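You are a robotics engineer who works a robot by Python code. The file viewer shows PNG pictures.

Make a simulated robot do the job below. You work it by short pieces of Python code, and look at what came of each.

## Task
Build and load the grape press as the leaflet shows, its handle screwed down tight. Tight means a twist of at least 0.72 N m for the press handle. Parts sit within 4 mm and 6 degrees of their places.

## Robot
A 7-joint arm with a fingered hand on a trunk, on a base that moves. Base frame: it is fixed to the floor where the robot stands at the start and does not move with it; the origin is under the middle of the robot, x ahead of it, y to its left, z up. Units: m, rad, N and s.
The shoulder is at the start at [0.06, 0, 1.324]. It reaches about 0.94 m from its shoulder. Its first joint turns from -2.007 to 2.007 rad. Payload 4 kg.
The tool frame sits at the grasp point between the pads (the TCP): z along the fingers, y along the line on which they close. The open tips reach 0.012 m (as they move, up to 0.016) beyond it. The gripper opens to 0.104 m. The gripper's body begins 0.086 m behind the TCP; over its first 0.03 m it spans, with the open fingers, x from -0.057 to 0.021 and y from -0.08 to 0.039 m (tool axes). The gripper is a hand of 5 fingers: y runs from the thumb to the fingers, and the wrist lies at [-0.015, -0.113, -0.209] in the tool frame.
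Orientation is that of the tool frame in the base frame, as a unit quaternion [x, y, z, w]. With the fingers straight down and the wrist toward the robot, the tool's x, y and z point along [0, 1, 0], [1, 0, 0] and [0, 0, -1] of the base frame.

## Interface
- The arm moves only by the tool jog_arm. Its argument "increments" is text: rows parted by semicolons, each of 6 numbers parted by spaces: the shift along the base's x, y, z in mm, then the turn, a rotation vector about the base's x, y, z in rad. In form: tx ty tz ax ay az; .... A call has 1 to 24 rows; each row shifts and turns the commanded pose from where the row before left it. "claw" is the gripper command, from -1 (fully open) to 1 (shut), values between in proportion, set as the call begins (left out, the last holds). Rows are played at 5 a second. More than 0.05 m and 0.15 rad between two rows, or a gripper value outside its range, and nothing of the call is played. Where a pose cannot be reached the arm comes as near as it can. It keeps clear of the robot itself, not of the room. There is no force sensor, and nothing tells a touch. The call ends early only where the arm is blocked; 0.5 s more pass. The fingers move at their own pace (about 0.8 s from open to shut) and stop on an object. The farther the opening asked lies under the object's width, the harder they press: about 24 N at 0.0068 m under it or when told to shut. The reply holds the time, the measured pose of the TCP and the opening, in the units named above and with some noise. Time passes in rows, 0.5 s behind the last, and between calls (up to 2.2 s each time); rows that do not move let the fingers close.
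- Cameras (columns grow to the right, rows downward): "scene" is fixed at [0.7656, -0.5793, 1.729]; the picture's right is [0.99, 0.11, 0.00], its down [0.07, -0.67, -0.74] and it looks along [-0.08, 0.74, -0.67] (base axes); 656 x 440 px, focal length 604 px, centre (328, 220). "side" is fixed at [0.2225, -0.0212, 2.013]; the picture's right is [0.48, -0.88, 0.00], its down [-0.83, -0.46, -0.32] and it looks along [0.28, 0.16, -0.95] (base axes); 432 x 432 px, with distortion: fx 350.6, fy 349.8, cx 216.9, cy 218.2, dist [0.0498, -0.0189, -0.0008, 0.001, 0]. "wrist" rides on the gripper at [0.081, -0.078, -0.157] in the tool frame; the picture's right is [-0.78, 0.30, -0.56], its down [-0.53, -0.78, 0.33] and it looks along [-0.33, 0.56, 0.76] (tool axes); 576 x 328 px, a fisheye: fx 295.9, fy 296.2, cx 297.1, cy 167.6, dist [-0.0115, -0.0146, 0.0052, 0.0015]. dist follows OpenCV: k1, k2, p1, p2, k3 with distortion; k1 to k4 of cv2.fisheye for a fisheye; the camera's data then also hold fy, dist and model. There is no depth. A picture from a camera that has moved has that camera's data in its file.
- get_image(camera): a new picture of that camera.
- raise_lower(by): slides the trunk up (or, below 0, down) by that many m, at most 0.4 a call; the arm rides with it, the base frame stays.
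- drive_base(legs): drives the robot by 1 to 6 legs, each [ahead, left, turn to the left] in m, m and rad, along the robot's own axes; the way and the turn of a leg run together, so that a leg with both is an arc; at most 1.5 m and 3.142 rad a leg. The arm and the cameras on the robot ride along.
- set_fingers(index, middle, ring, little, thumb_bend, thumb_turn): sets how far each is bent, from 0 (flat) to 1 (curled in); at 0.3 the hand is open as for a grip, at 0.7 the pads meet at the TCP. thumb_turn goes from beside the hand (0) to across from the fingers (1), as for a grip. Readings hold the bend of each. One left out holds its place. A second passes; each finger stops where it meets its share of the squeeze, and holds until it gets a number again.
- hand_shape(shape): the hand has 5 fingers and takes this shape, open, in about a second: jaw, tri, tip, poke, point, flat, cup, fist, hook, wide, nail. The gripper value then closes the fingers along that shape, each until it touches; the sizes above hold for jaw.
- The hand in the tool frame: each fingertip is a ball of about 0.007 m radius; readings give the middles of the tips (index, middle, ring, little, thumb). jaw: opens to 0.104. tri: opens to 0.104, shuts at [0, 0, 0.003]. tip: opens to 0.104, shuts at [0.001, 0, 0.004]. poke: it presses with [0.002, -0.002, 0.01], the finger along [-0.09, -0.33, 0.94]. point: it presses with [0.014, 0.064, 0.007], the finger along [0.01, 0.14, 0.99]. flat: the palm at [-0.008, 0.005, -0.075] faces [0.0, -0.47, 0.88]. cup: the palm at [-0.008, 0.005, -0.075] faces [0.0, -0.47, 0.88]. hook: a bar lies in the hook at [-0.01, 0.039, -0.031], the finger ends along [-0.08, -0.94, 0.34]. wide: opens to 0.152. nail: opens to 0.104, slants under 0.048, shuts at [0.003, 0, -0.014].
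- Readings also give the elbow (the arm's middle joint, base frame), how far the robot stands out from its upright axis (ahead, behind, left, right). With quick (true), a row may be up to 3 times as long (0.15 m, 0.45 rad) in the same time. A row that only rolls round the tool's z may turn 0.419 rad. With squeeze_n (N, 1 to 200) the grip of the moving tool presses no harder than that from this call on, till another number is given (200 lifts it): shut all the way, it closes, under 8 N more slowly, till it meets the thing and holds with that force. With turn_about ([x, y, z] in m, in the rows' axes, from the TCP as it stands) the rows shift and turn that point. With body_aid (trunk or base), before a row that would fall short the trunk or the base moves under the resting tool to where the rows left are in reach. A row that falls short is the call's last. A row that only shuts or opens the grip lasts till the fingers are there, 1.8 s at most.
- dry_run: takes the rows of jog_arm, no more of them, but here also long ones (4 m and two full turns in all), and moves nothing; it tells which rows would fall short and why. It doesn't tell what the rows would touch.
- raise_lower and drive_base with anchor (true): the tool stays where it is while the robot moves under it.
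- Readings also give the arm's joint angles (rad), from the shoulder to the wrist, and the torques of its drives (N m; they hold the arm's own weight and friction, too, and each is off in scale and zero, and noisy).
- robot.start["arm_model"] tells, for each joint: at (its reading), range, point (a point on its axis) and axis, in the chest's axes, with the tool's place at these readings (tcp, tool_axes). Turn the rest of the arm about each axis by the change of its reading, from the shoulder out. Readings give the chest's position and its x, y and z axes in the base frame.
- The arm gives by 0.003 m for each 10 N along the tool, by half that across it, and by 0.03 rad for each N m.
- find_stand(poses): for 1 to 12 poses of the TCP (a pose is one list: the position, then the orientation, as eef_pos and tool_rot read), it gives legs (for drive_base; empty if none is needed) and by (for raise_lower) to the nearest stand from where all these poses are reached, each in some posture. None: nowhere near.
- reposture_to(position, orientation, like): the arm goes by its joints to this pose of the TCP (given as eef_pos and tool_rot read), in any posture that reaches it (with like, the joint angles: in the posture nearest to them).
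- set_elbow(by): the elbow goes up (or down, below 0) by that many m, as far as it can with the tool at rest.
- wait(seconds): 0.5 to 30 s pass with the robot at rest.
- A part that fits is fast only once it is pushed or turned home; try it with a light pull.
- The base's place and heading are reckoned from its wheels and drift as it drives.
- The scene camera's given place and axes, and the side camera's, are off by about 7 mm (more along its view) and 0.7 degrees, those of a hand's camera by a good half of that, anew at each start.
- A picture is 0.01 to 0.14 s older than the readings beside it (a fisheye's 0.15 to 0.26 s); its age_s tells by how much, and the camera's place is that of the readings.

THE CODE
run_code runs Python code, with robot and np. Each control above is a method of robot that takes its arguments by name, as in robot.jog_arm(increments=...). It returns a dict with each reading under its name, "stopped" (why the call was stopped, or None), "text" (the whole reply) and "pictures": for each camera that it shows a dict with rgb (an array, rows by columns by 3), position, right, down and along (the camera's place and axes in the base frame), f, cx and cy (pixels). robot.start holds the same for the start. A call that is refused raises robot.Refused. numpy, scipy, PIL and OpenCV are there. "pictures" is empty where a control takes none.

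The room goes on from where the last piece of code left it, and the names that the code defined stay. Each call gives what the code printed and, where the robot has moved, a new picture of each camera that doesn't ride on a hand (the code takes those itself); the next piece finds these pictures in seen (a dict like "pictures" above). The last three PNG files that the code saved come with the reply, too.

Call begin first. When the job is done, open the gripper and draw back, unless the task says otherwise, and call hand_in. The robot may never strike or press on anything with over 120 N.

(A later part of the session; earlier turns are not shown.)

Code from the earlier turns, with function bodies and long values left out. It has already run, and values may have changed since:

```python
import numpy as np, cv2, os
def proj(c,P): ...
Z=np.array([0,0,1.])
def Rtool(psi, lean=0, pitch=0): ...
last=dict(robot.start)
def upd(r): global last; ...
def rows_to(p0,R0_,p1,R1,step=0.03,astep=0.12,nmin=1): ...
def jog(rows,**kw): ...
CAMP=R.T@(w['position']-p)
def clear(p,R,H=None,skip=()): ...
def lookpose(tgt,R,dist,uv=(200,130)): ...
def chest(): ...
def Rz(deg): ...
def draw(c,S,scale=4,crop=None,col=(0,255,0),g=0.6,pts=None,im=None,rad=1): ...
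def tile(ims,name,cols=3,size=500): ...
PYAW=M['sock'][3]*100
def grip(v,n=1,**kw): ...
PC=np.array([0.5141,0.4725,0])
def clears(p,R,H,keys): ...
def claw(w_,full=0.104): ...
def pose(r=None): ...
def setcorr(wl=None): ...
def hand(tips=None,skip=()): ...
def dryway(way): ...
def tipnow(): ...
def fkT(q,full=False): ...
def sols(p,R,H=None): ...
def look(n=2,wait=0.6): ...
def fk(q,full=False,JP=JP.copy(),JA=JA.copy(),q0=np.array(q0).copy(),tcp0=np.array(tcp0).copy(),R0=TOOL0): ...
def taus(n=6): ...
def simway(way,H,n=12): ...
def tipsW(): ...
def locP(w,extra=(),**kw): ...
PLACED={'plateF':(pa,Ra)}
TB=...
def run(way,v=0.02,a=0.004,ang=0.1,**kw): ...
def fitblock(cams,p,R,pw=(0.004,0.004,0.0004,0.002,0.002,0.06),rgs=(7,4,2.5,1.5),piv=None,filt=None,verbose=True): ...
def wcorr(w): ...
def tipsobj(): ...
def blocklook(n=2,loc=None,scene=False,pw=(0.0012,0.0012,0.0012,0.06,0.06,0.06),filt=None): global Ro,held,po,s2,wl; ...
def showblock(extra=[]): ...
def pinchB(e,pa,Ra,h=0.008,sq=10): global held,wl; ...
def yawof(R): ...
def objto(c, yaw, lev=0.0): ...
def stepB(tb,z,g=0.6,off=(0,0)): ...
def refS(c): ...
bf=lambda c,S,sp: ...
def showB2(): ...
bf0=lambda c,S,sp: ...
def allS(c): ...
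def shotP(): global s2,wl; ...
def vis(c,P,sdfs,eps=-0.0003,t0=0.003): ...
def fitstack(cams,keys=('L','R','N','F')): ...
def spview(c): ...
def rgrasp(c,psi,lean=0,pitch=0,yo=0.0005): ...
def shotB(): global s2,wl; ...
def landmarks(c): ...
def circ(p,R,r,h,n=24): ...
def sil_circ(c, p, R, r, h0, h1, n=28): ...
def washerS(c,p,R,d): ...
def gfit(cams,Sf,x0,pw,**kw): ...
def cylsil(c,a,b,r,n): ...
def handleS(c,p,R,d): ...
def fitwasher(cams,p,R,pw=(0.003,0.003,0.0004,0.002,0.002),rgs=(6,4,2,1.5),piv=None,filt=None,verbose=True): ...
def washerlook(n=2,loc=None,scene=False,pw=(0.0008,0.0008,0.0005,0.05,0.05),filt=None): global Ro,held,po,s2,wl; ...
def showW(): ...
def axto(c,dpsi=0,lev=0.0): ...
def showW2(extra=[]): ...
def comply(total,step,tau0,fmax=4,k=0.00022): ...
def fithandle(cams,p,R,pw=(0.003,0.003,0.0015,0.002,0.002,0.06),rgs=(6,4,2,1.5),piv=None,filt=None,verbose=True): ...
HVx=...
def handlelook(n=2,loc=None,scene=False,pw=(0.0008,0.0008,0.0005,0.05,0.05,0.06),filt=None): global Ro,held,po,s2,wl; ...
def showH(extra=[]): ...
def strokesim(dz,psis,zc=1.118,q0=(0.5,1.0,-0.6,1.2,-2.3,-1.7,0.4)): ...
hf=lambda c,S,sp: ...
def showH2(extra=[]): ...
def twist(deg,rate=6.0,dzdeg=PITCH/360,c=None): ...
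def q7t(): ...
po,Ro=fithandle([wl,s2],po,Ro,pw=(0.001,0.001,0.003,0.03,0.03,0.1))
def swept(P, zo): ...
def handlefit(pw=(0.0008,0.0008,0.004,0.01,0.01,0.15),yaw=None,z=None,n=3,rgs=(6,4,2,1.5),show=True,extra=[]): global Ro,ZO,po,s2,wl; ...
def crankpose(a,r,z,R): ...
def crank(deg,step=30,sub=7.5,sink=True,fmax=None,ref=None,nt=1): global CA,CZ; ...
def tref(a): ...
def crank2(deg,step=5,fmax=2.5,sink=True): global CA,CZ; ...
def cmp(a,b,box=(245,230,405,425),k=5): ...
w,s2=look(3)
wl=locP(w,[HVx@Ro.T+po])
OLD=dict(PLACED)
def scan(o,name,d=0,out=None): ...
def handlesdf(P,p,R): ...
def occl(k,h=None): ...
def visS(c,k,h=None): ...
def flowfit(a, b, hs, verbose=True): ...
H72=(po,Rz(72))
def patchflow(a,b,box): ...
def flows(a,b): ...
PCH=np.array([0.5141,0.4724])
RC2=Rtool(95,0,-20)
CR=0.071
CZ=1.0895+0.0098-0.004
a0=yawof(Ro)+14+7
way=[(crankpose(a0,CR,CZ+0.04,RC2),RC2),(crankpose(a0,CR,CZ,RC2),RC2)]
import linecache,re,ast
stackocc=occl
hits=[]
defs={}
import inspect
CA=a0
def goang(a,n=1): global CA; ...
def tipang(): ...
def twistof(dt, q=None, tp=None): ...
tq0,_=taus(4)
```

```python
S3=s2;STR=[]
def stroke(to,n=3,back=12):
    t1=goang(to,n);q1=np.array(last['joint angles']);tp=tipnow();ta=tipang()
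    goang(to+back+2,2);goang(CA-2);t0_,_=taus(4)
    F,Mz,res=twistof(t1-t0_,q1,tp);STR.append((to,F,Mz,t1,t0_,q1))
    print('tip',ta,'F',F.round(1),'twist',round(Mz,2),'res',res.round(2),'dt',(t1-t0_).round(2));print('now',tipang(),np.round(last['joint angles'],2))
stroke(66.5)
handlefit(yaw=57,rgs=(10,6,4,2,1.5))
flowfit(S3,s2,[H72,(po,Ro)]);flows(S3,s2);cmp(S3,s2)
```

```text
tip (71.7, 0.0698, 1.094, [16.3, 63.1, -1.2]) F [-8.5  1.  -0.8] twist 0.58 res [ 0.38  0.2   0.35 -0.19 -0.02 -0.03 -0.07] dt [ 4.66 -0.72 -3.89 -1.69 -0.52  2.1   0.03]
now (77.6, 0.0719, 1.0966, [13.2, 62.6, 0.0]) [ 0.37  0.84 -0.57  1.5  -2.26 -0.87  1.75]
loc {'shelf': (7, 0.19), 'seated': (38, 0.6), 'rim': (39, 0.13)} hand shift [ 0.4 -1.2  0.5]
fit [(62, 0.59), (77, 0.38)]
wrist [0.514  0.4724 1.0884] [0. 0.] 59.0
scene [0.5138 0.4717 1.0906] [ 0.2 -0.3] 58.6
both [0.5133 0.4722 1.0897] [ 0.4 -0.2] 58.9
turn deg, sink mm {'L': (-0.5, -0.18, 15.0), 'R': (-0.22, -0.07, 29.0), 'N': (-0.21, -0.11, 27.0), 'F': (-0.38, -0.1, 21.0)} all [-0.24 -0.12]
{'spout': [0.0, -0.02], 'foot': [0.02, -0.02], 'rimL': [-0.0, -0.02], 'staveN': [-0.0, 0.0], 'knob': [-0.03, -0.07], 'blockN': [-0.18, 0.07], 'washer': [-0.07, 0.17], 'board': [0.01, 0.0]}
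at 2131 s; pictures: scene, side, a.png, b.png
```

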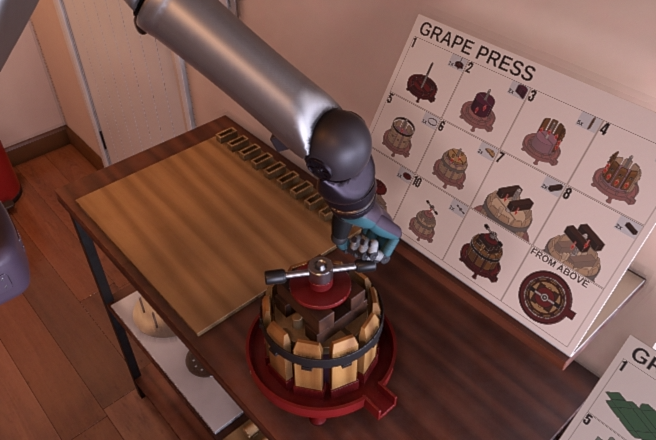

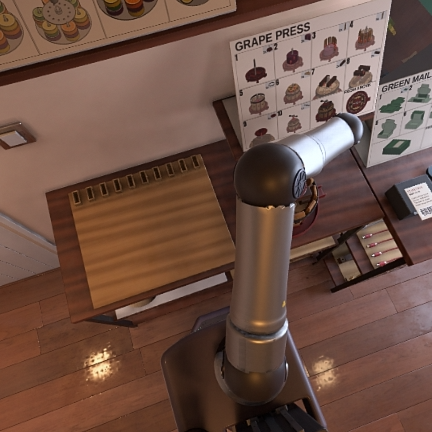

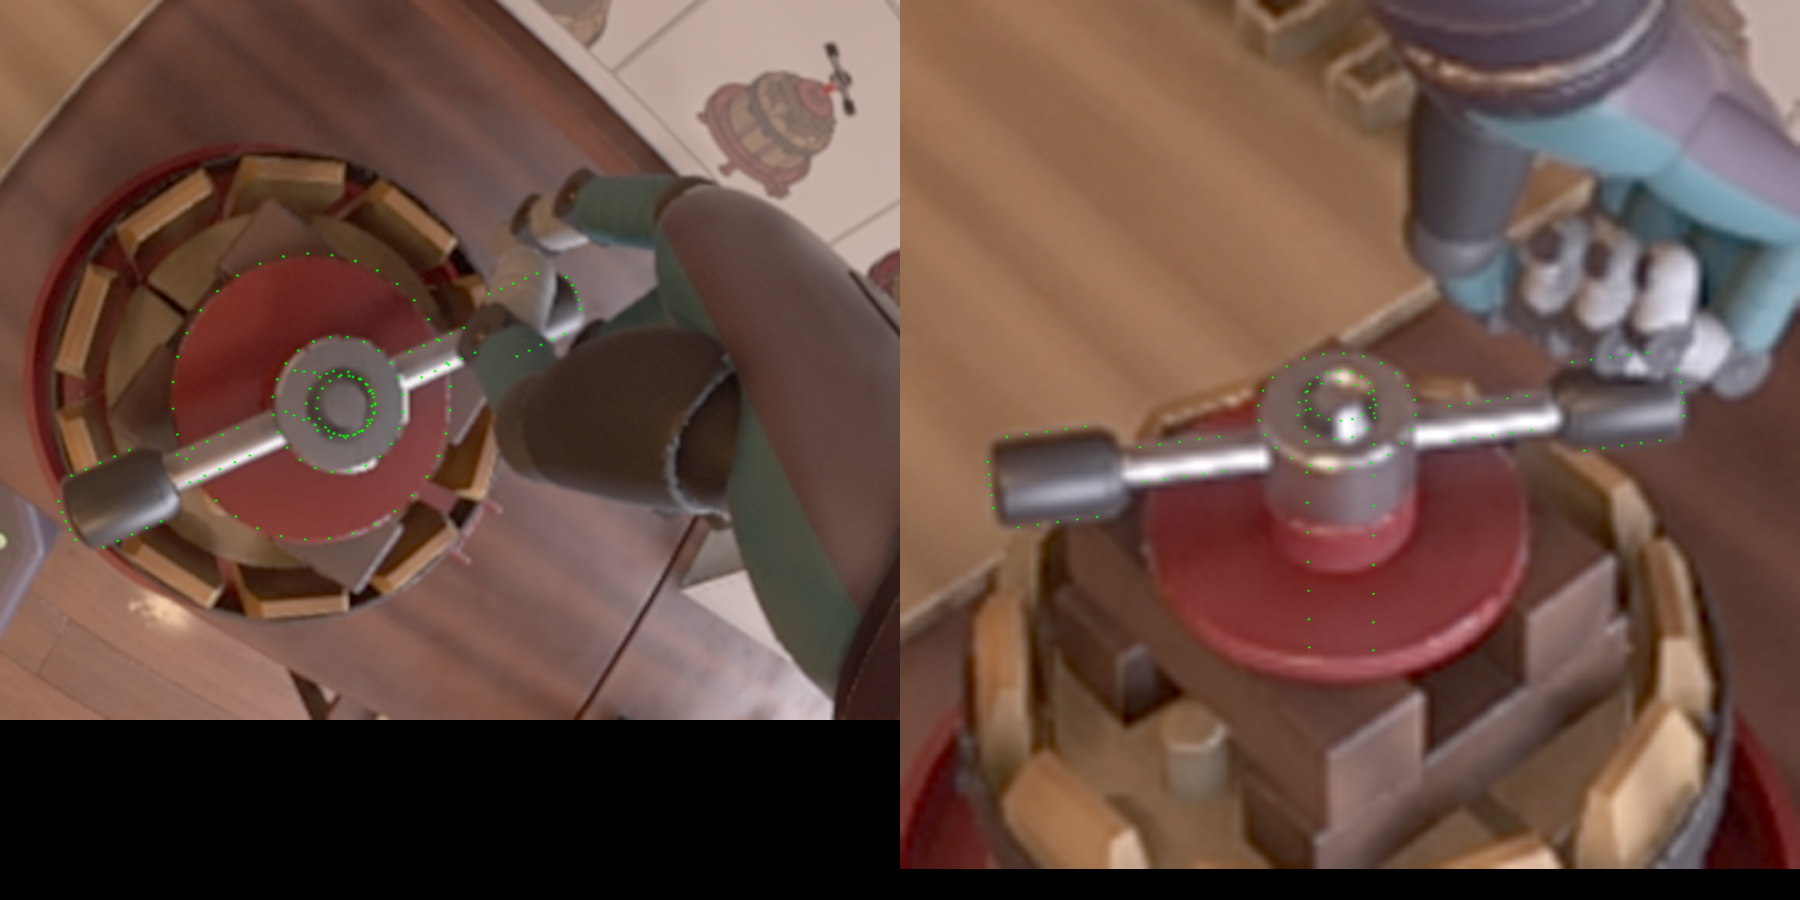

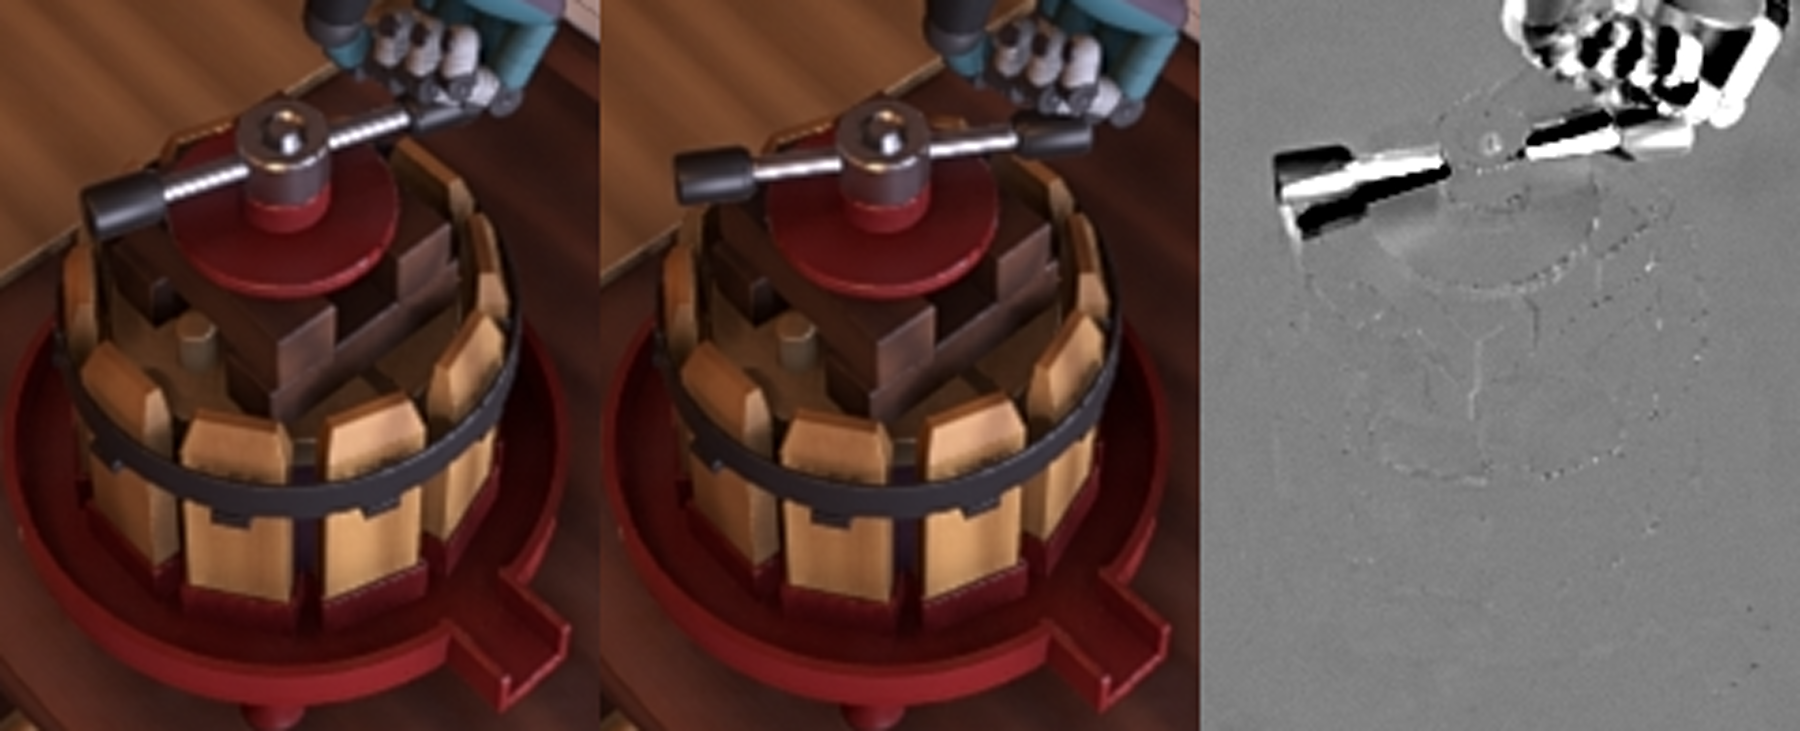

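```python
S4=s2;Hprev=(po,Ro)
stroke(43,5,16)
handlefit(yaw=40,rgs=(10,6,4,2,1.5))
flowfit(S4,s2,[Hprev,(po,Ro)]);flows(S4,s2);cmp(S4,s2)
```

```text
tip (58.4, 0.0698, 1.0967, [20.5, 71.7, -3.8]) F [-7.7  4.6 -0.2] twist 0.63 res [ 1.14 -0.13  0.77  0.16  0.14 -0.03 -0.05] dt [ 6.16 -0.05 -4.02  0.1  -1.06  1.72 -0.07]
now (54.4, 0.0708, 1.0968, [14.1, 61.9, -0.4]) [ 0.41  0.87 -0.59  1.46 -2.25 -0.9   1.72]
loc {'shelf': (14, 0.14), 'seated': (40, 0.42), 'rim': (28, 0.1)} hand shift [ 0.9 -1.1  0.4]
fit [(71, 0.54), (76, 0.36)]
wrist [0.5137 0.473  1.0879] [-0.6 -0.3] 40.1
scene [0.5137 0.472  1.0899] [ 0.1 -0.5] 40.8
both [0.5133 0.4727 1.089 ] [-0.4 -0.8] 40.1
turn deg, sink mm {'L': (-0.09, 0.33, 16.0), 'R': (-0.46, -0.09, 30.0), 'N': (-0.55, 0.04, 33.0), 'F': (-0.23, -0.25, 19.0)} all [-0.49 -0.03]
{'spout': [-0.01, 0.02], 'foot': [-0.04, 0.01], 'rimL': [0.01, 0.01], 'staveN': [-0.01, 0.01], 'knob': [-0.03, -0.09], 'blockN': [-0.34, -0.0], 'washer': [-0.15, 0.05], 'board': [-0.02, -0.01]}
at 2137 s; pictures: scene, side, a.png, b.png
```

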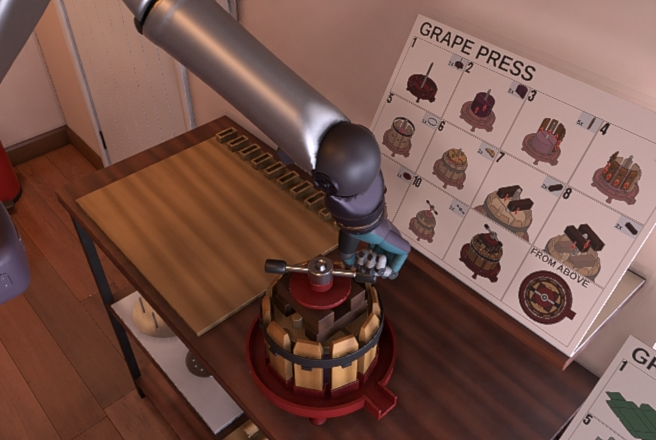

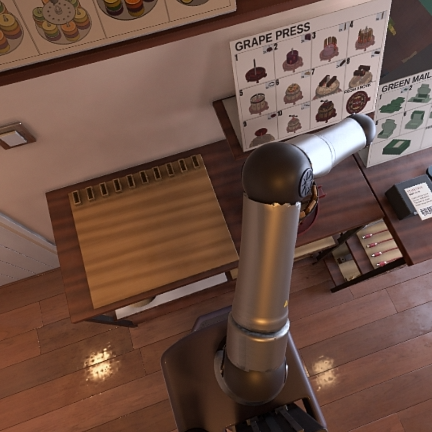

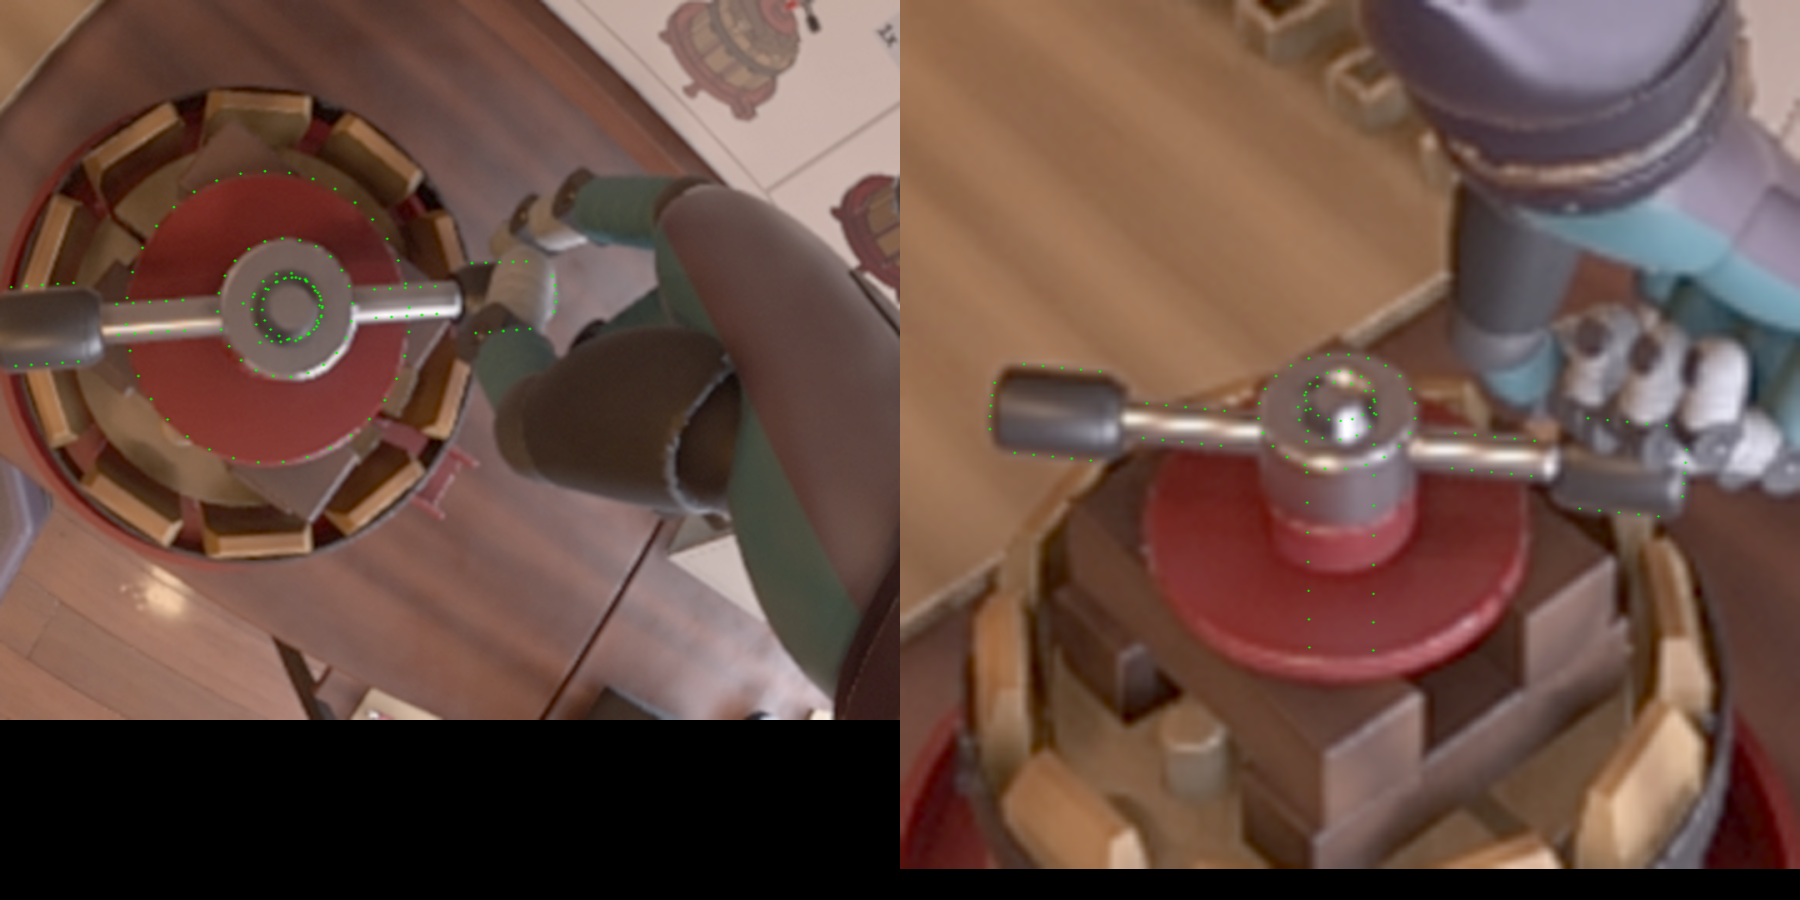

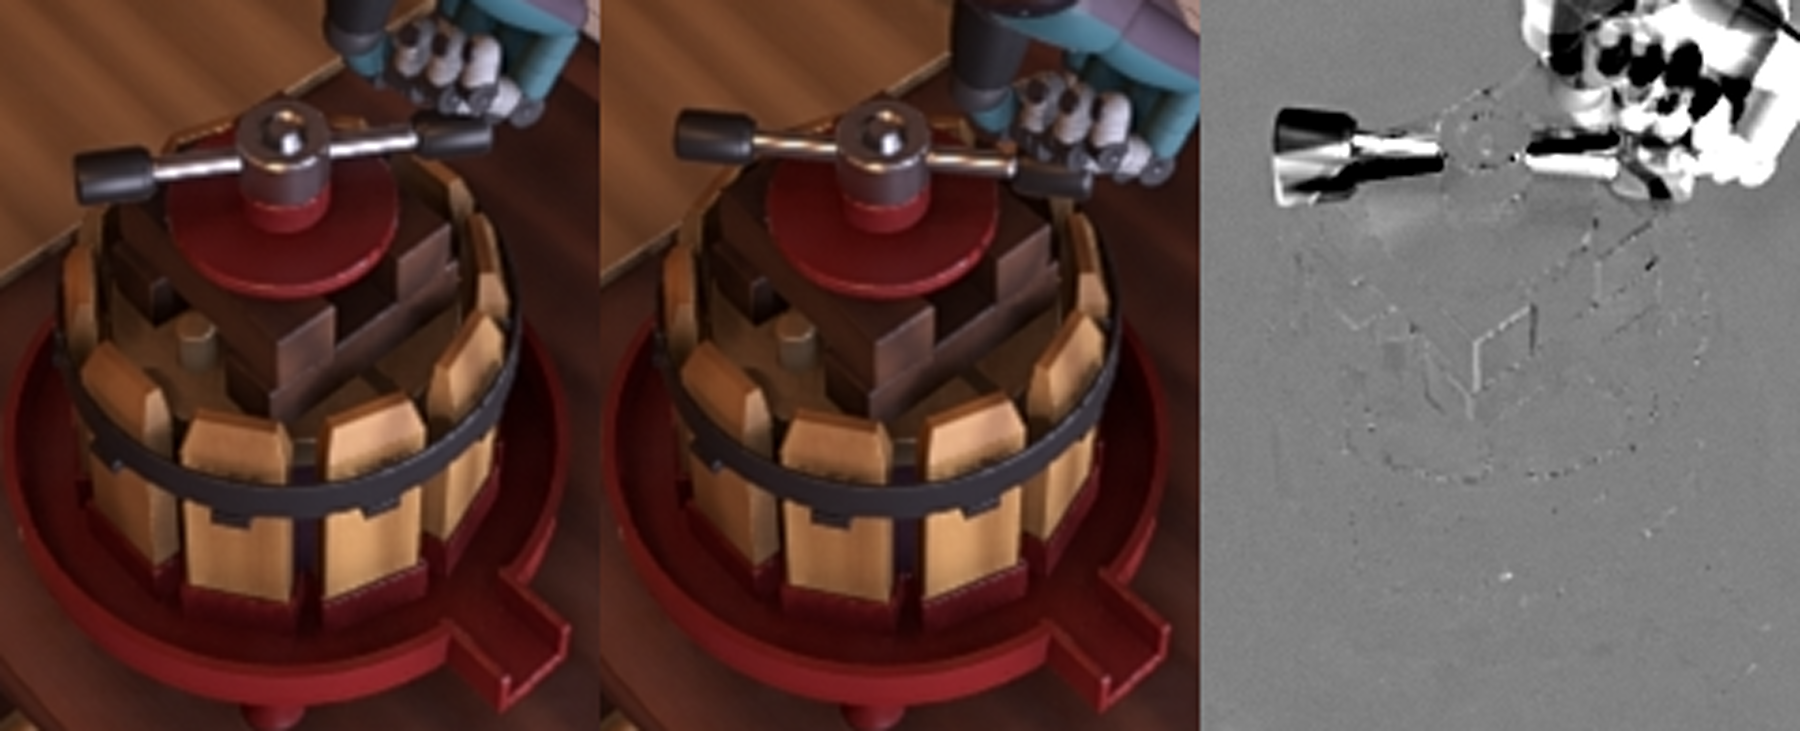

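```python
REF=[]
goang(84,4)
for a in (80,74,68,62):
    goang(a,1);t,_=taus(4);REF.append((tipang()[0],t,np.array(last['joint angles'])));print(a,tipang(),t.round(2),np.round(last['joint angles'],3))
A_=np.array([r[0] for r in REF]);K=np.polyfit(A_,np.array([r[1] for r in REF]),1)
for (to,F,Mz,t1,t0_,q1),tpa in zip(STR,(71.7,55.0)):
    p,R=fkT(q1);tp=p+R@[0.0143,0.063,0];a=np.degrees(np.arctan2(*(tp[:2]-PCH)[::-1]))
    tr=K[0]*a+K[1];F,Mz,res=twistof(t1-tr,q1,np.r_[PCH+0.07*np.array([np.cos(np.radians(tpa)),np.sin(np.radians(tpa))]),0])
    print(round(a,1),q1,F.round(1),round(Mz,2),res.round(2),(t0_-tr).round(2))
```

```text
80 (77.8, 0.0708, 1.094, [12.9, 61.9, 0.5]) [ -0.3  -19.03  -3.68  -4.96   0.52   0.04  -0.02] [ 0.363  0.846 -0.571  1.503 -2.255 -0.862  1.738]
74 (73.8, 0.0682, 1.0952, [12.9, 61.9, 0.5]) [ -0.29 -19.07  -3.68  -4.97   0.52   0.05  -0.01] [ 0.372  0.848 -0.576  1.497 -2.255 -0.871  1.74 ]
68 (66.7, 0.072, 1.0947, [12.9, 61.9, 0.5]) [ -0.32 -19.21  -3.72  -5.     0.52   0.05  -0.  ] [ 0.391  0.86  -0.576  1.473 -2.253 -0.881  1.724]
62 (61.4, 0.0713, 1.0963, [12.9, 61.9, 0.5]) [ -0.34 -19.23  -3.71  -5.03   0.51   0.04  -0.01] [ 0.403  0.86  -0.578  1.471 -2.251 -0.89   1.712]
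68.1 [ 0.391  0.869 -0.585  1.466 -2.244 -0.902  1.714] [-8.5  1.  -0.6] 0.59 [ 0.41  0.3   0.34 -0.21 -0.02 -0.04 -0.07] [ 0.03  0.15 -0.   -0.01  0.01 -0.   -0.  ]
47.1 [ 0.456  0.866 -0.571  1.459 -2.241 -0.922  1.653] [-10.5   6.   -0.3] 0.84 [ 1.19 -0.01  0.74  0.15  0.16 -0.04 -0.04] [ 1.77  0.07 -1.67 -0.16 -0.34  0.64  0.  ]
at 2149 s; pictures: scene, side
```

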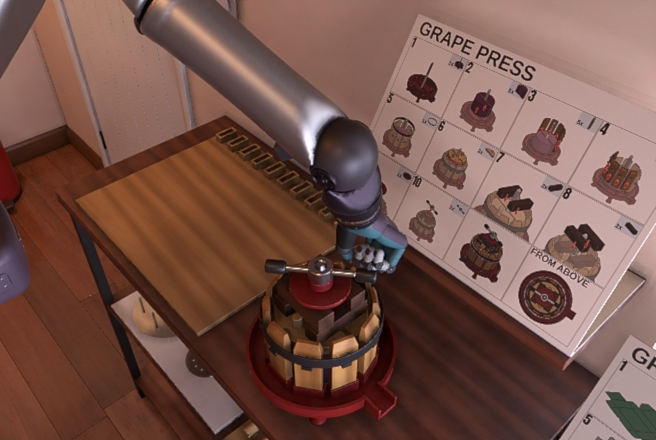

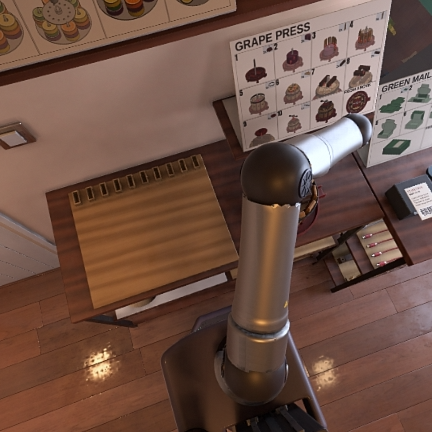

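```python
goang(68)
p,R=pose();run([(p+Z*0.07,R)],0.01,0.003)
upd(robot.hand_shape(shape='tri'));grip(claw(0.06),3,squeeze_n=200)
tgt=np.array([PC[0],PC[1],1.05]);VP=[]
for psi,lean,pitch,dist in ((120,0,10,0.27),(150,0,10,0.27),(185,0,10,0.27),(90,0,10,0.27),(120,15,15,0.27),(150,15,15,0.27),(120,-20,0,0.28),(170,-20,-10,0.28)):
    R=Rtool(psi,lean,pitch);p=lookpose(tgt,R,dist,(215,150));cam=p+R@CAMP;d=cam-tgt;s=sols(p,R)
    print((psi,lean,pitch),p.round(3),'cam az',round(np.degrees(np.arctan2(d[1],d[0]))),'el',round(np.degrees(np.arcsin(d[2]/np.linalg.norm(d)))),clear(p,R,hand()),s[0][1].round(2) if s else None);VP.append((p,R))
```

```text
q [ 0.35  0.75 -0.65  1.44 -2.35 -1.02  1.83]
(120, 0, 10) [0.6   0.444 1.114] cam az -67 el 50 (np.float64(0.02502247202528845), 'handle') [ 0.7   1.   -0.6   1.42 -1.76 -1.4   0.82]
(150, 0, 10) [0.602 0.491 1.114] cam az -37 el 50 (np.float64(-0.0007972871334777721), 'handle') [ 0.86  1.17 -0.25  0.91 -2.21 -1.6   0.86]
(185, 0, 10) [0.576 0.538 1.114] cam az -2 el 50 (np.float64(0.012265540011299841), 'handle') None
(90, 0, 10) [0.574 0.405 1.114] cam az -97 el 50 (np.float64(0.036605877975964374), 'handle') [ 0.64  0.79 -0.6   1.88 -1.46 -1.05  0.82]
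(120, 15, 15) [0.588 0.431 1.122] cam az -80 el 41 (np.float64(0.029136697333881537), 'handle') [ 0.7   0.9  -0.6   1.67 -1.58 -1.35  0.42]
(150, 15, 15) [0.598 0.474 1.122] cam az -50 el 41 (np.float64(0.01606140720249395), 'handle') [ 0.91  1.06 -0.25  1.17 -2.07 -1.52  0.49]
(120, -20, 0) [0.617 0.463 1.108] cam az -36 el 57 (np.float64(0.013277758212678011), 'handle') [ 1.05  1.14  0.1   0.93  0.58  1.4  -1.6 ]
(170, -20, -10) [0.573 0.551 1.117] cam az 26 el 65 (np.float64(0.004546093195751824), 'leaflet') None
at 2155 s; pictures: scene, side
```

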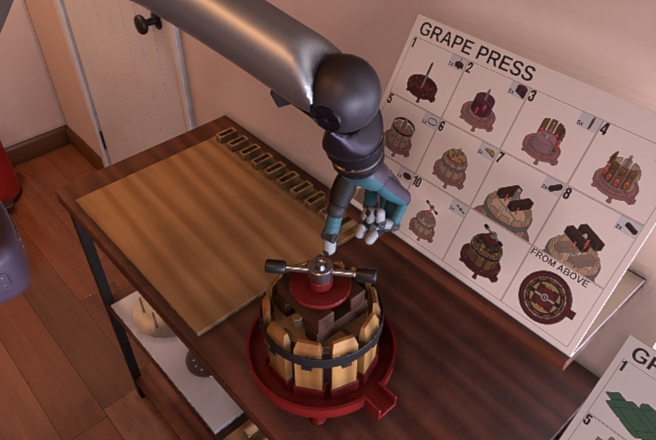

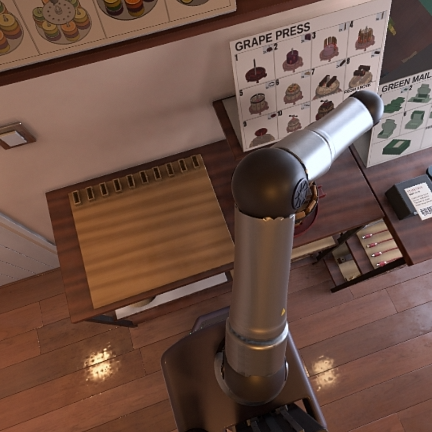

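```python
VP=[]
for psi,lean,pitch,dist in ((120,0,10,0.31),(90,0,10,0.31),(60,0,15,0.31),(30,0,15,0.31),(5,0,15,0.31)):
    R=Rtool(psi,lean,pitch);p=lookpose(tgt,R,dist,(215,150));cam=p+R@CAMP;d=cam-tgt;s=sols(p,R)
    print((psi,lean,pitch),p.round(3),'cam az',round(np.degrees(np.arctan2(d[1],d[0]))),'el',round(np.degrees(np.arcsin(d[2]/np.linalg.norm(d)))),clear(p,R,hand()),s[0][1].round(2) if s else None);VP.append((p,R))
simway(VP,hand());print(dryway(VP))
```

```text
(120, 0, 10) [0.61  0.421 1.145] cam az -67 el 50 (np.float64(0.06179372180570256), 'handle') [ 0.75  0.93 -0.6   1.43 -1.83 -1.44  0.84]
(90, 0, 10) [0.571 0.38  1.145] cam az -97 el 50 (np.float64(0.06163232010982513), 'handle') [ 0.68  0.68 -0.6   1.93 -1.57 -1.05  0.85]
(60, 0, 15) [0.513 0.357 1.136] cam az -126 el 45 (np.float64(0.06381261135404322), 'handle') [ 0.8   0.45 -0.25  2.38 -0.75 -0.7   0.38]
(30, 0, 15) [0.455 0.373 1.136] cam az -156 el 45 (np.float64(0.0403916706340963), 'handle') [-0.11  0.47 -0.6   2.47  0.57 -0.54  0.1 ]
(5, 0, 15) [0.419 0.407 1.136] cam az 179 el 45 (np.float64(0.02645413647446585), 'handle') [-0.1   0.52 -0.25  2.23  1.77 -0.78 -0.55]
[ 0.77  0.92 -0.56  1.43 -1.86 -1.41  0.84] 0.047 handle
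[ 0.68  0.68 -0.61  1.93 -1.57 -1.06  0.85] 0.059 handle
[ 0.49  0.51 -0.58  2.38 -0.8  -0.81  0.55] 0.059 handle
[-0.33  0.57 -0.84  2.47  0.39 -0.47  0.37] 0.04 handle
[-0.95  1.26 -1.36  2.23  0.86  0.38  0.71] 0.026 handle
(True, 'every row is in reach\n')
at 2155 s; pictures: scene, side
```

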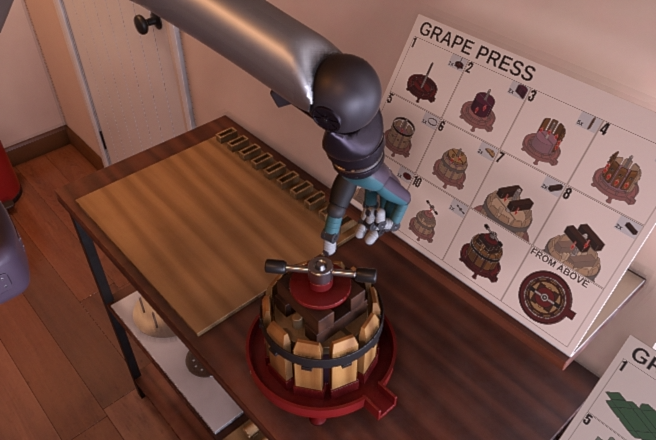

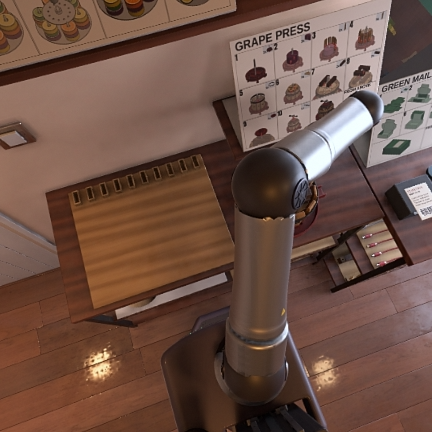

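```python
VW=[]
def visit(VP):
    global wl,s2
    o=[]
    for p,R in VP:
        run([(p,R)],0.02,0.004,0.08);w,s2=look(3);wl=locP(w,[HVx@Ro.T+po]);setcorr(wl);o.append(wl)
    return o
VW=visit(VP[:3]);S5=s2
def fitstack2(cams,store=False):
    res={}
    for k in 'LRNF':
        oc=stackocc(k);f=lambda c,S,sp:vis(c,S[:,:3],oc,0.0003)
        p_,R_=PLACED['block'+k];p_=np.r_[p_[:2],TB[k][2]]
        pf,Rf=fitblock(cams,p_,R_,pw=(0.003,0.003,0.0005,0.002,0.002,0.06),filt=f,rgs=(4,2.5,1.5),verbose=True)
        print(k,'off mm',((pf-TB[k])*1000).round(1),'yaw err',((yawof(Rf)-PYAW+45)%90-45).round(1));res['block'+k]=(pf,Rz(yawof(Rf)))
    if store: PLACED.update(res)
    return res
res=fitstack2(VW+[s2],True)
def showstack(cams):
    ims=[]
    for c in cams:
        u=proj(c,np.array([[PC[0],PC[1],1.05]]))[0].astype(int);h=70 if c.get('model')!='fisheye' else 100
        ims.append(draw(c,np.vstack([visS(c,k) for k in 'LRNF']),int(800/h/2)+1,(max(0,u[0]-h),max(0,u[1]-h),u[0]+h,min(c['rgb'].shape[0],u[1]+h))))
    tile(ims,'a.png',2,850)
showstack(VW+[s2])
```

```text
q [ 0.91  0.87 -0.34  1.44 -2.   -1.3   0.88]
loc {'shelf': (12, 0.19), 'seated': (58, 0.45), 'rim': (21, 0.25)} hand shift [ 0.3  1.1 -0.7]
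q [ 0.89  0.62 -0.34  1.93 -1.67 -0.92  0.85]
loc {'shelf': (17, 0.06), 'seated': (67, 0.58), 'rim': (23, 0.17)} hand shift [-0.6 -0.4 -0.8]
q [ 0.73  0.46 -0.33  2.38 -0.76 -0.73  0.41]
loc {'shelf': (30, 0.1), 'seated': (83, 0.59), 'rim': (28, 0.17)} hand shift [1.4 0.9 0.5]
fit [(13, 0.52), (14, 0.52), (22, 0.55), (12, 0.59)]
L off mm [0.8 0.5 0.6] yaw err -3.8
fit [(21, 0.24), (16, 0.2), (14, 0.48), (29, 0.65)]
R off mm [-1.3  0.4 -0.2] yaw err -0.2
fit [(22, 0.28), (23, 0.4), (27, 0.35), (22, 0.88)]
N off mm [ 0.7  2.3 -0.1] yaw err -3.3
fit [(15, 0.45), (9, 0.82), (14, 0.52), (18, 0.27)]
F off mm [-0.1 -2.4  0.6] yaw err -0.4
at 2165 s; pictures: scene, side, a.png
```

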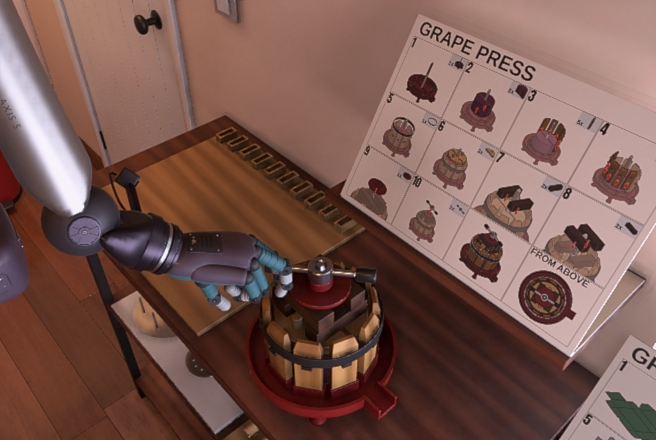

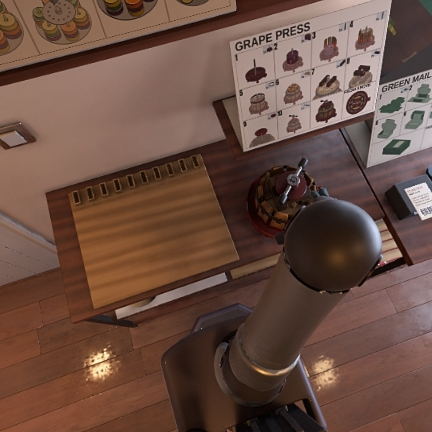

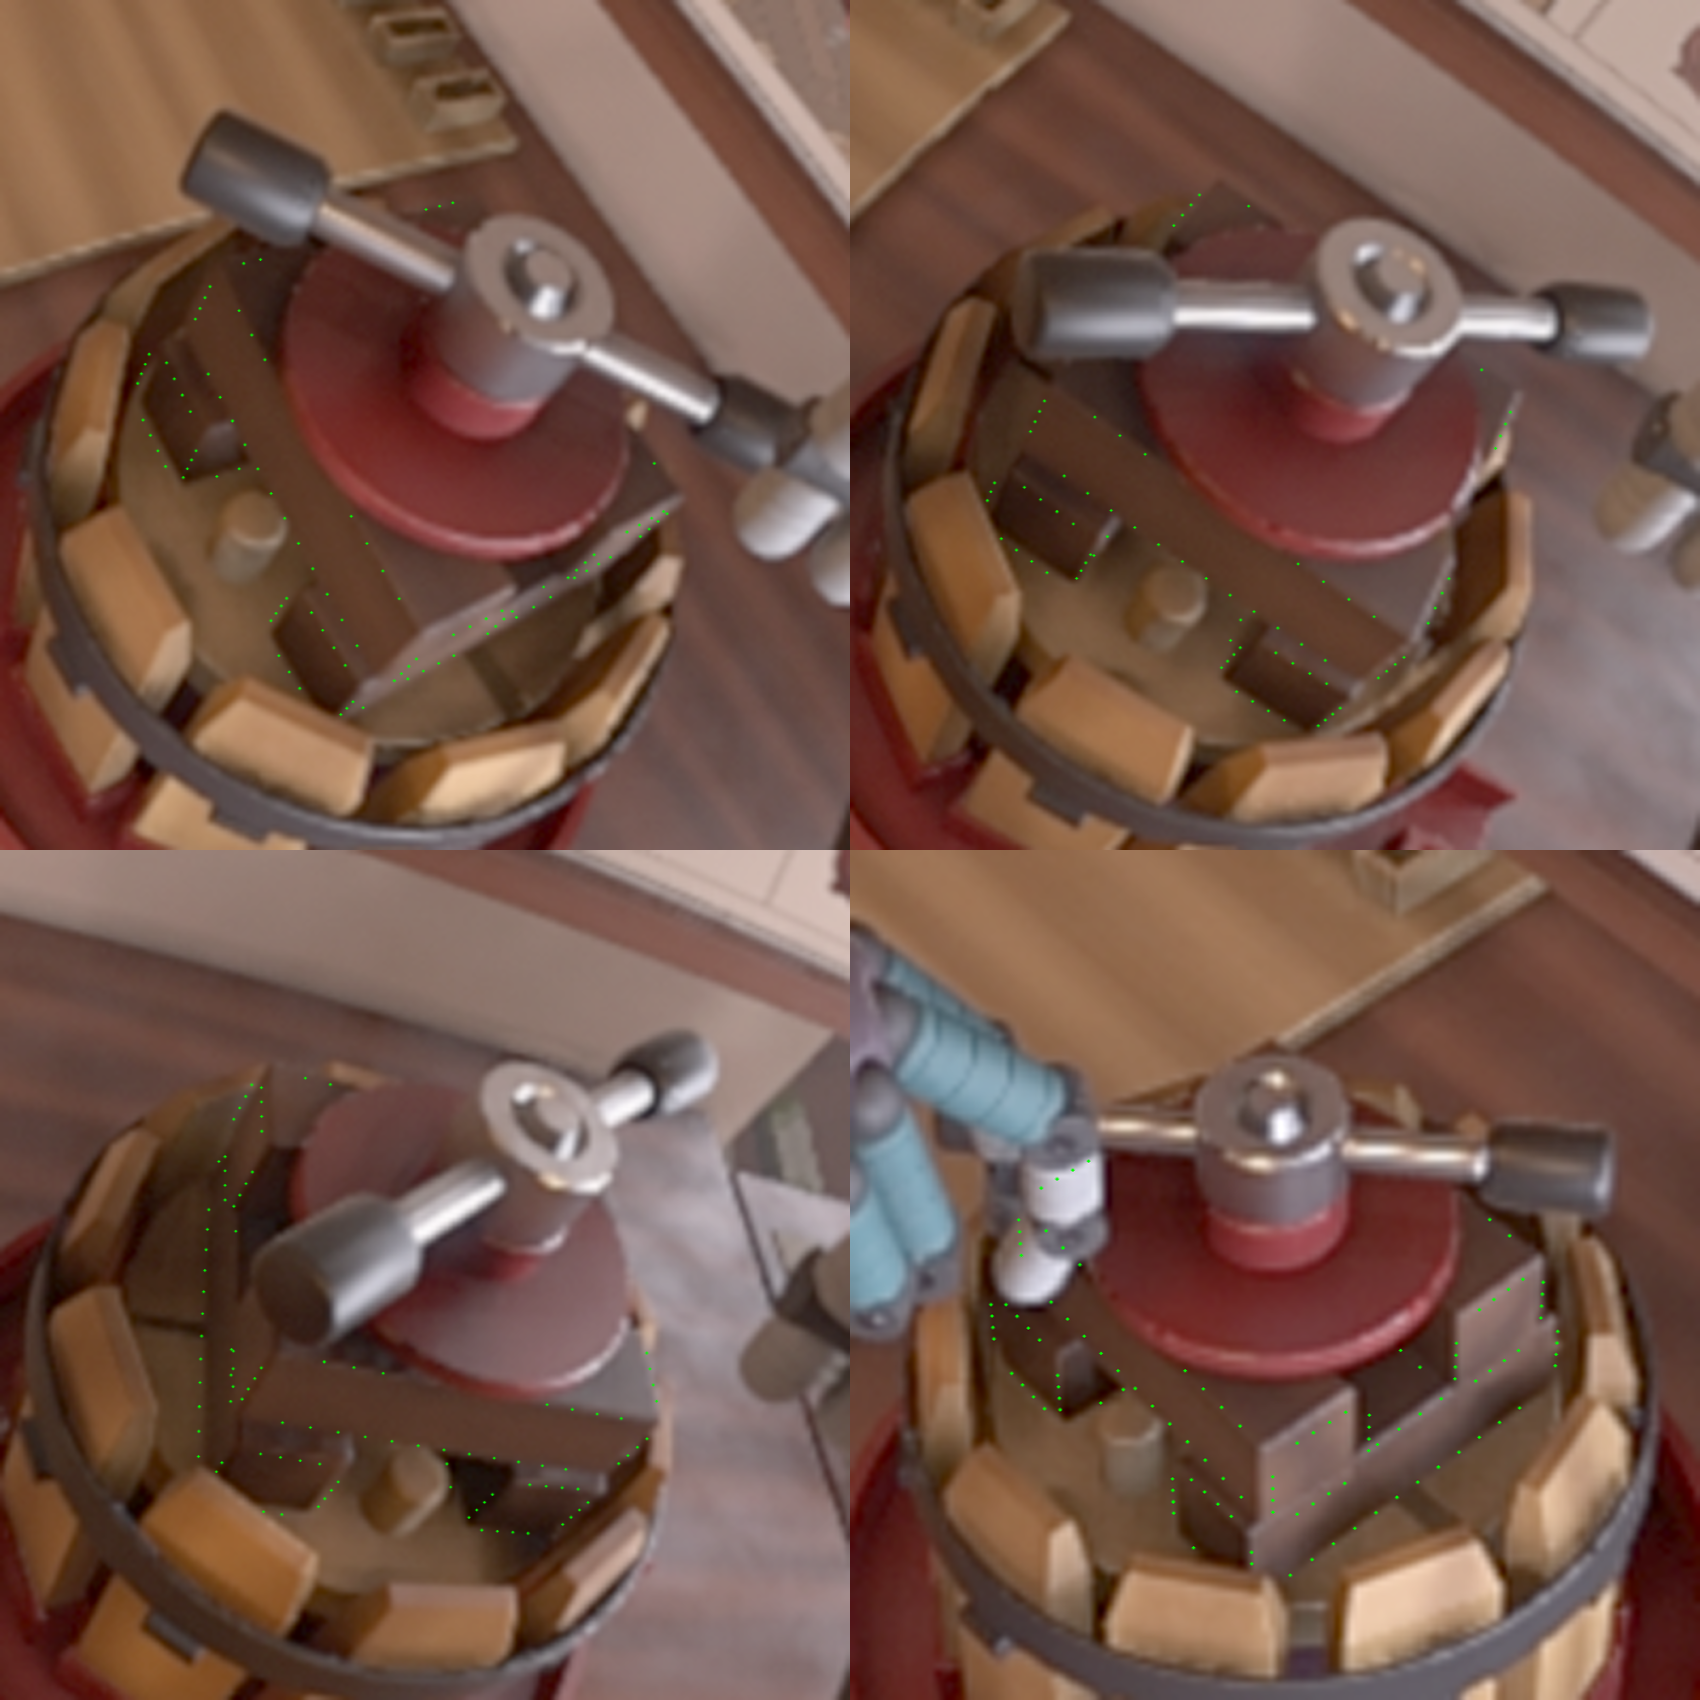

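```python
PLACED.update(OLD)
for k,a in (('L',-1.5),('R',-1.5),('N',-2.0),('F',-2.0)):
    p_,R_=OLD['block'+k];c_=np.r_[PC[:2],0];PLACED['block'+k]=(np.r_[(c_+Rz(a)@(p_-c_))[:2],TB[k][2]],Rz(a)@R_)
print(np.round(last['fingertips'],4),last['gripper_width'])
TH=np.array([0.0004,-0.037,0.0033]);RC3=Rtool(118,0,3);CR=0.069;CZ=1.0892+0.0098-0.002
def thumbpose(a,r,z,R): return np.array([PCH[0]+r*np.cos(np.radians(a)),PCH[1]+r*np.sin(np.radians(a)),z])-R@TH
yh=yawof(Ro)%180;a0=yh+180+14.5+8;print(yh,a0)
way=[(thumbpose(a0,CR,CZ+0.05,RC3),RC3),(thumbpose(a0,CR,CZ,RC3),RC3)]
simway(way,hand());print(dryway(way+[(thumbpose(a0-d,CR,CZ,RC3),RC3) for d in (15,30,45)]))
Hh=hand()
for d in (-8,-4,-2,0,10,20,30):
    p=thumbpose(a0-8-d,CR,CZ,RC3);P=Hh[:,:3]@RC3.T+p;ds=handlesdf(P,po,Rz(yh-max(d,0)))-Hh[:,3];i=ds.argmin()
    print(d,clears(p,RC3,Hh,['shelf','washer','blocks','staves','spindle']),round(ds[i]*1000,1),(Hh[i]*1000).round(0),round(ds[Hh[:,1]>-0.02].min()*1000,1))
```

```text
[[ 0.0074  0.0367  0.0041]
 [-0.0092  0.0371  0.0043]
 [-0.0241 -0.0073 -0.0554]
 [-0.037  -0.0077 -0.0595]
 [-0.0003 -0.0381  0.0032]] 0.0591
40.12375459229025 242.62375459229025
[ 0.35  0.66 -0.66  1.87 -1.82 -1.13  0.89] 0.031 handle
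[ 0.35  0.8  -0.67  1.87 -1.68 -1.13  0.76] 0.009 handle
(True, 'every row is in reach\n')
-8 {'shelf': 97.0, 'washer': 21.4, 'blocks': 28.0, 'staves': 51.5, 'spindle': 16.7} 9.4 [ -0. -38.   3.   8.] 18.8
-4 {'shelf': 94.7, 'washer': 23.6, 'blocks': 26.9, 'staves': 51.5, 'spindle': 17.7} 4.9 [ -0. -38.   3.   8.] 19.2
-2 {'shelf': 93.4, 'washer': 24.2, 'blocks': 26.4, 'staves': 51.4, 'spindle': 18.4} 2.6 [ -0. -38.   3.   8.] 19.6
0 {'shelf': 92.1, 'washer': 24.2, 'blocks': 25.9, 'staves': 51.4, 'spindle': 19.1} 0.3 [ -0. -38.   3.   8.] 19.8
10 {'shelf': 84.4, 'washer': 24.0, 'blocks': 23.7, 'staves': 51.6, 'spindle': 24.2} 0.1 [ -0. -38.   3.   8.] 21.5
20 {'shelf': 75.4, 'washer': 23.8, 'blocks': 23.4, 'staves': 52.0, 'spindle': 30.9} -0.1 [ -0. -38.   3.   8.] 23.3
30 {'shelf': 65.2, 'washer': 23.7, 'blocks': 24.9, 'staves': 51.6, 'spindle': 38.4} -0.4 [ -0. -38.   3.   8.] 24.7
at 2165 s; pictures: scene, side
```

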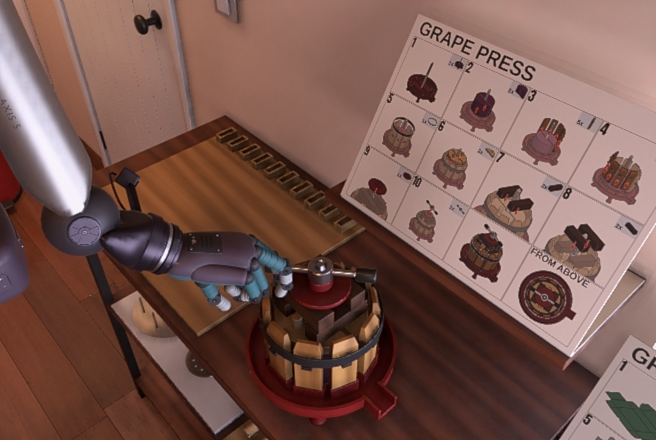

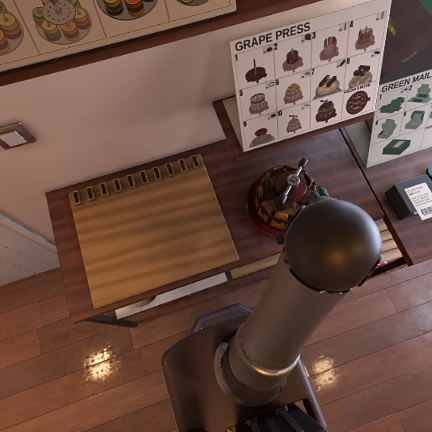

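```python
run(way[:1],0.015,0.003,0.07);handlefit(show=False)
run([(thumbpose(a0,CR,CZ,RC3),RC3)],0.006,0.002);CA=a0
def goth(a,n=1,rel_=False):
    # rel_: rows as differences of the planned path, so that a loaded arm does not bias them
    global CA
    p,R=(thumbpose(CA,CR,CZ,RC3),RC3) if rel_ else pose();rows=[]
    for k in range(1,n+1):
        p1=thumbpose(CA+(a-CA)*k/n,CR,CZ,RC3);rows+=rows_to(p,R,p1,RC3,9,9,1);p,R=p1,RC3
    r=jog(rows);CA=a
    if r.get('stopped'): print(r['text'])
    return np.array(last['joint torques'])
def thumbang():
    tp=tipsW()[4];return round(float(np.degrees(np.arctan2(tp[1]-PCH[1],tp[0]-PCH[0]))%360),1),round(float(np.hypot(*(tp[:2]-PCH))),4),round(float(tp[2]),4),(np.array(last['fingertips'][4])*1000).round(1).tolist()
def twistth(dt,q,tp):
    cp,cR=chest();p,R,ps,ax=fk(q,True);J=np.cross(ax,p+R@TH-ps)@cR.T;wt=np.array([1,0.6,1,1.3,3,3,3.])
    F=-np.linalg.lstsq(J*wt[:,None],dt*wt,rcond=None)[0];r=tp[:2]-PCH;return F,float(r[0]*F[1]-r[1]*F[0]),dt+J@F
goth(CA-2);tq0,_=taus(4);print(thumbang())
for i in range(6):
    goth(CA-1.5);t,_=taus(2);F,Mz,res=twistth(t-tq0,np.array(last['joint angles']),tipsW()[4]);print(round(CA,1),thumbang(),F.round(1),round(Mz,2))
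    if Mz>0.1: break
handlefit()
```

```text
q [ 0.66  0.58 -0.26  1.87 -2.   -0.94  0.96]
loc {'shelf': (2, 0.11), 'seated': (46, 0.34), 'rim': (17, 0.15)} hand shift [-0.1  1.3  0.3]
fit [(20, 0.43), (80, 0.44)]
wrist [0.5139 0.4727 1.0934] [0. 0.] 41.5
scene [0.5141 0.472  1.09  ] [ 0.  -0.3] 40.4
both [0.5146 0.4718 1.0913] [ 0.3 -0.1] 39.8
q [ 0.71  0.69 -0.21  1.87 -1.92 -0.88  0.83]
(242.3, 0.0686, 1.0974, [-0.3, -38.1, 3.2])
239.1 (239.8, 0.0684, 1.0951, [-0.3, -38.1, 3.2]) [ 0.   0.1 -0.2] -0.0
237.6 (238.7, 0.0688, 1.099, [-0.3, -38.1, 3.2]) [ 0.1 -0.1  0.3] 0.01
236.1 (236.6, 0.0698, 1.0973, [-0.3, -38.1, 3.2]) [-0.   0.4 -0.8] -0.02
234.6 (235.3, 0.0686, 1.0969, [-0.3, -38.1, 3.2]) [ 0.  -0.1  0.1] 0.01
233.1 (235.2, 0.0696, 1.095, [-0.3, -38.1, 3.2]) [-0.   0.2 -0.5] -0.01
231.6 (233.2, 0.0699, 1.0969, [0.3, -38.6, 4.1]) [ 0.5 -0.4  0. ] 0.04
loc {'seated': (58, 0.39), 'rim': (17, 0.15)} hand shift [1.5 0.4 0.7]
fit [(16, 0.16), (75, 0.54)]
wrist [0.5148 0.4727 1.0908] [0.2 0. ] 40.3
scene [0.5141 0.4719 1.091 ] [ 0.1 -0.5] 39.0
both [0.5143 0.4719 1.0913] [0.7 0.5] 40.4
at 2186 s; pictures: scene, side, a.png
```

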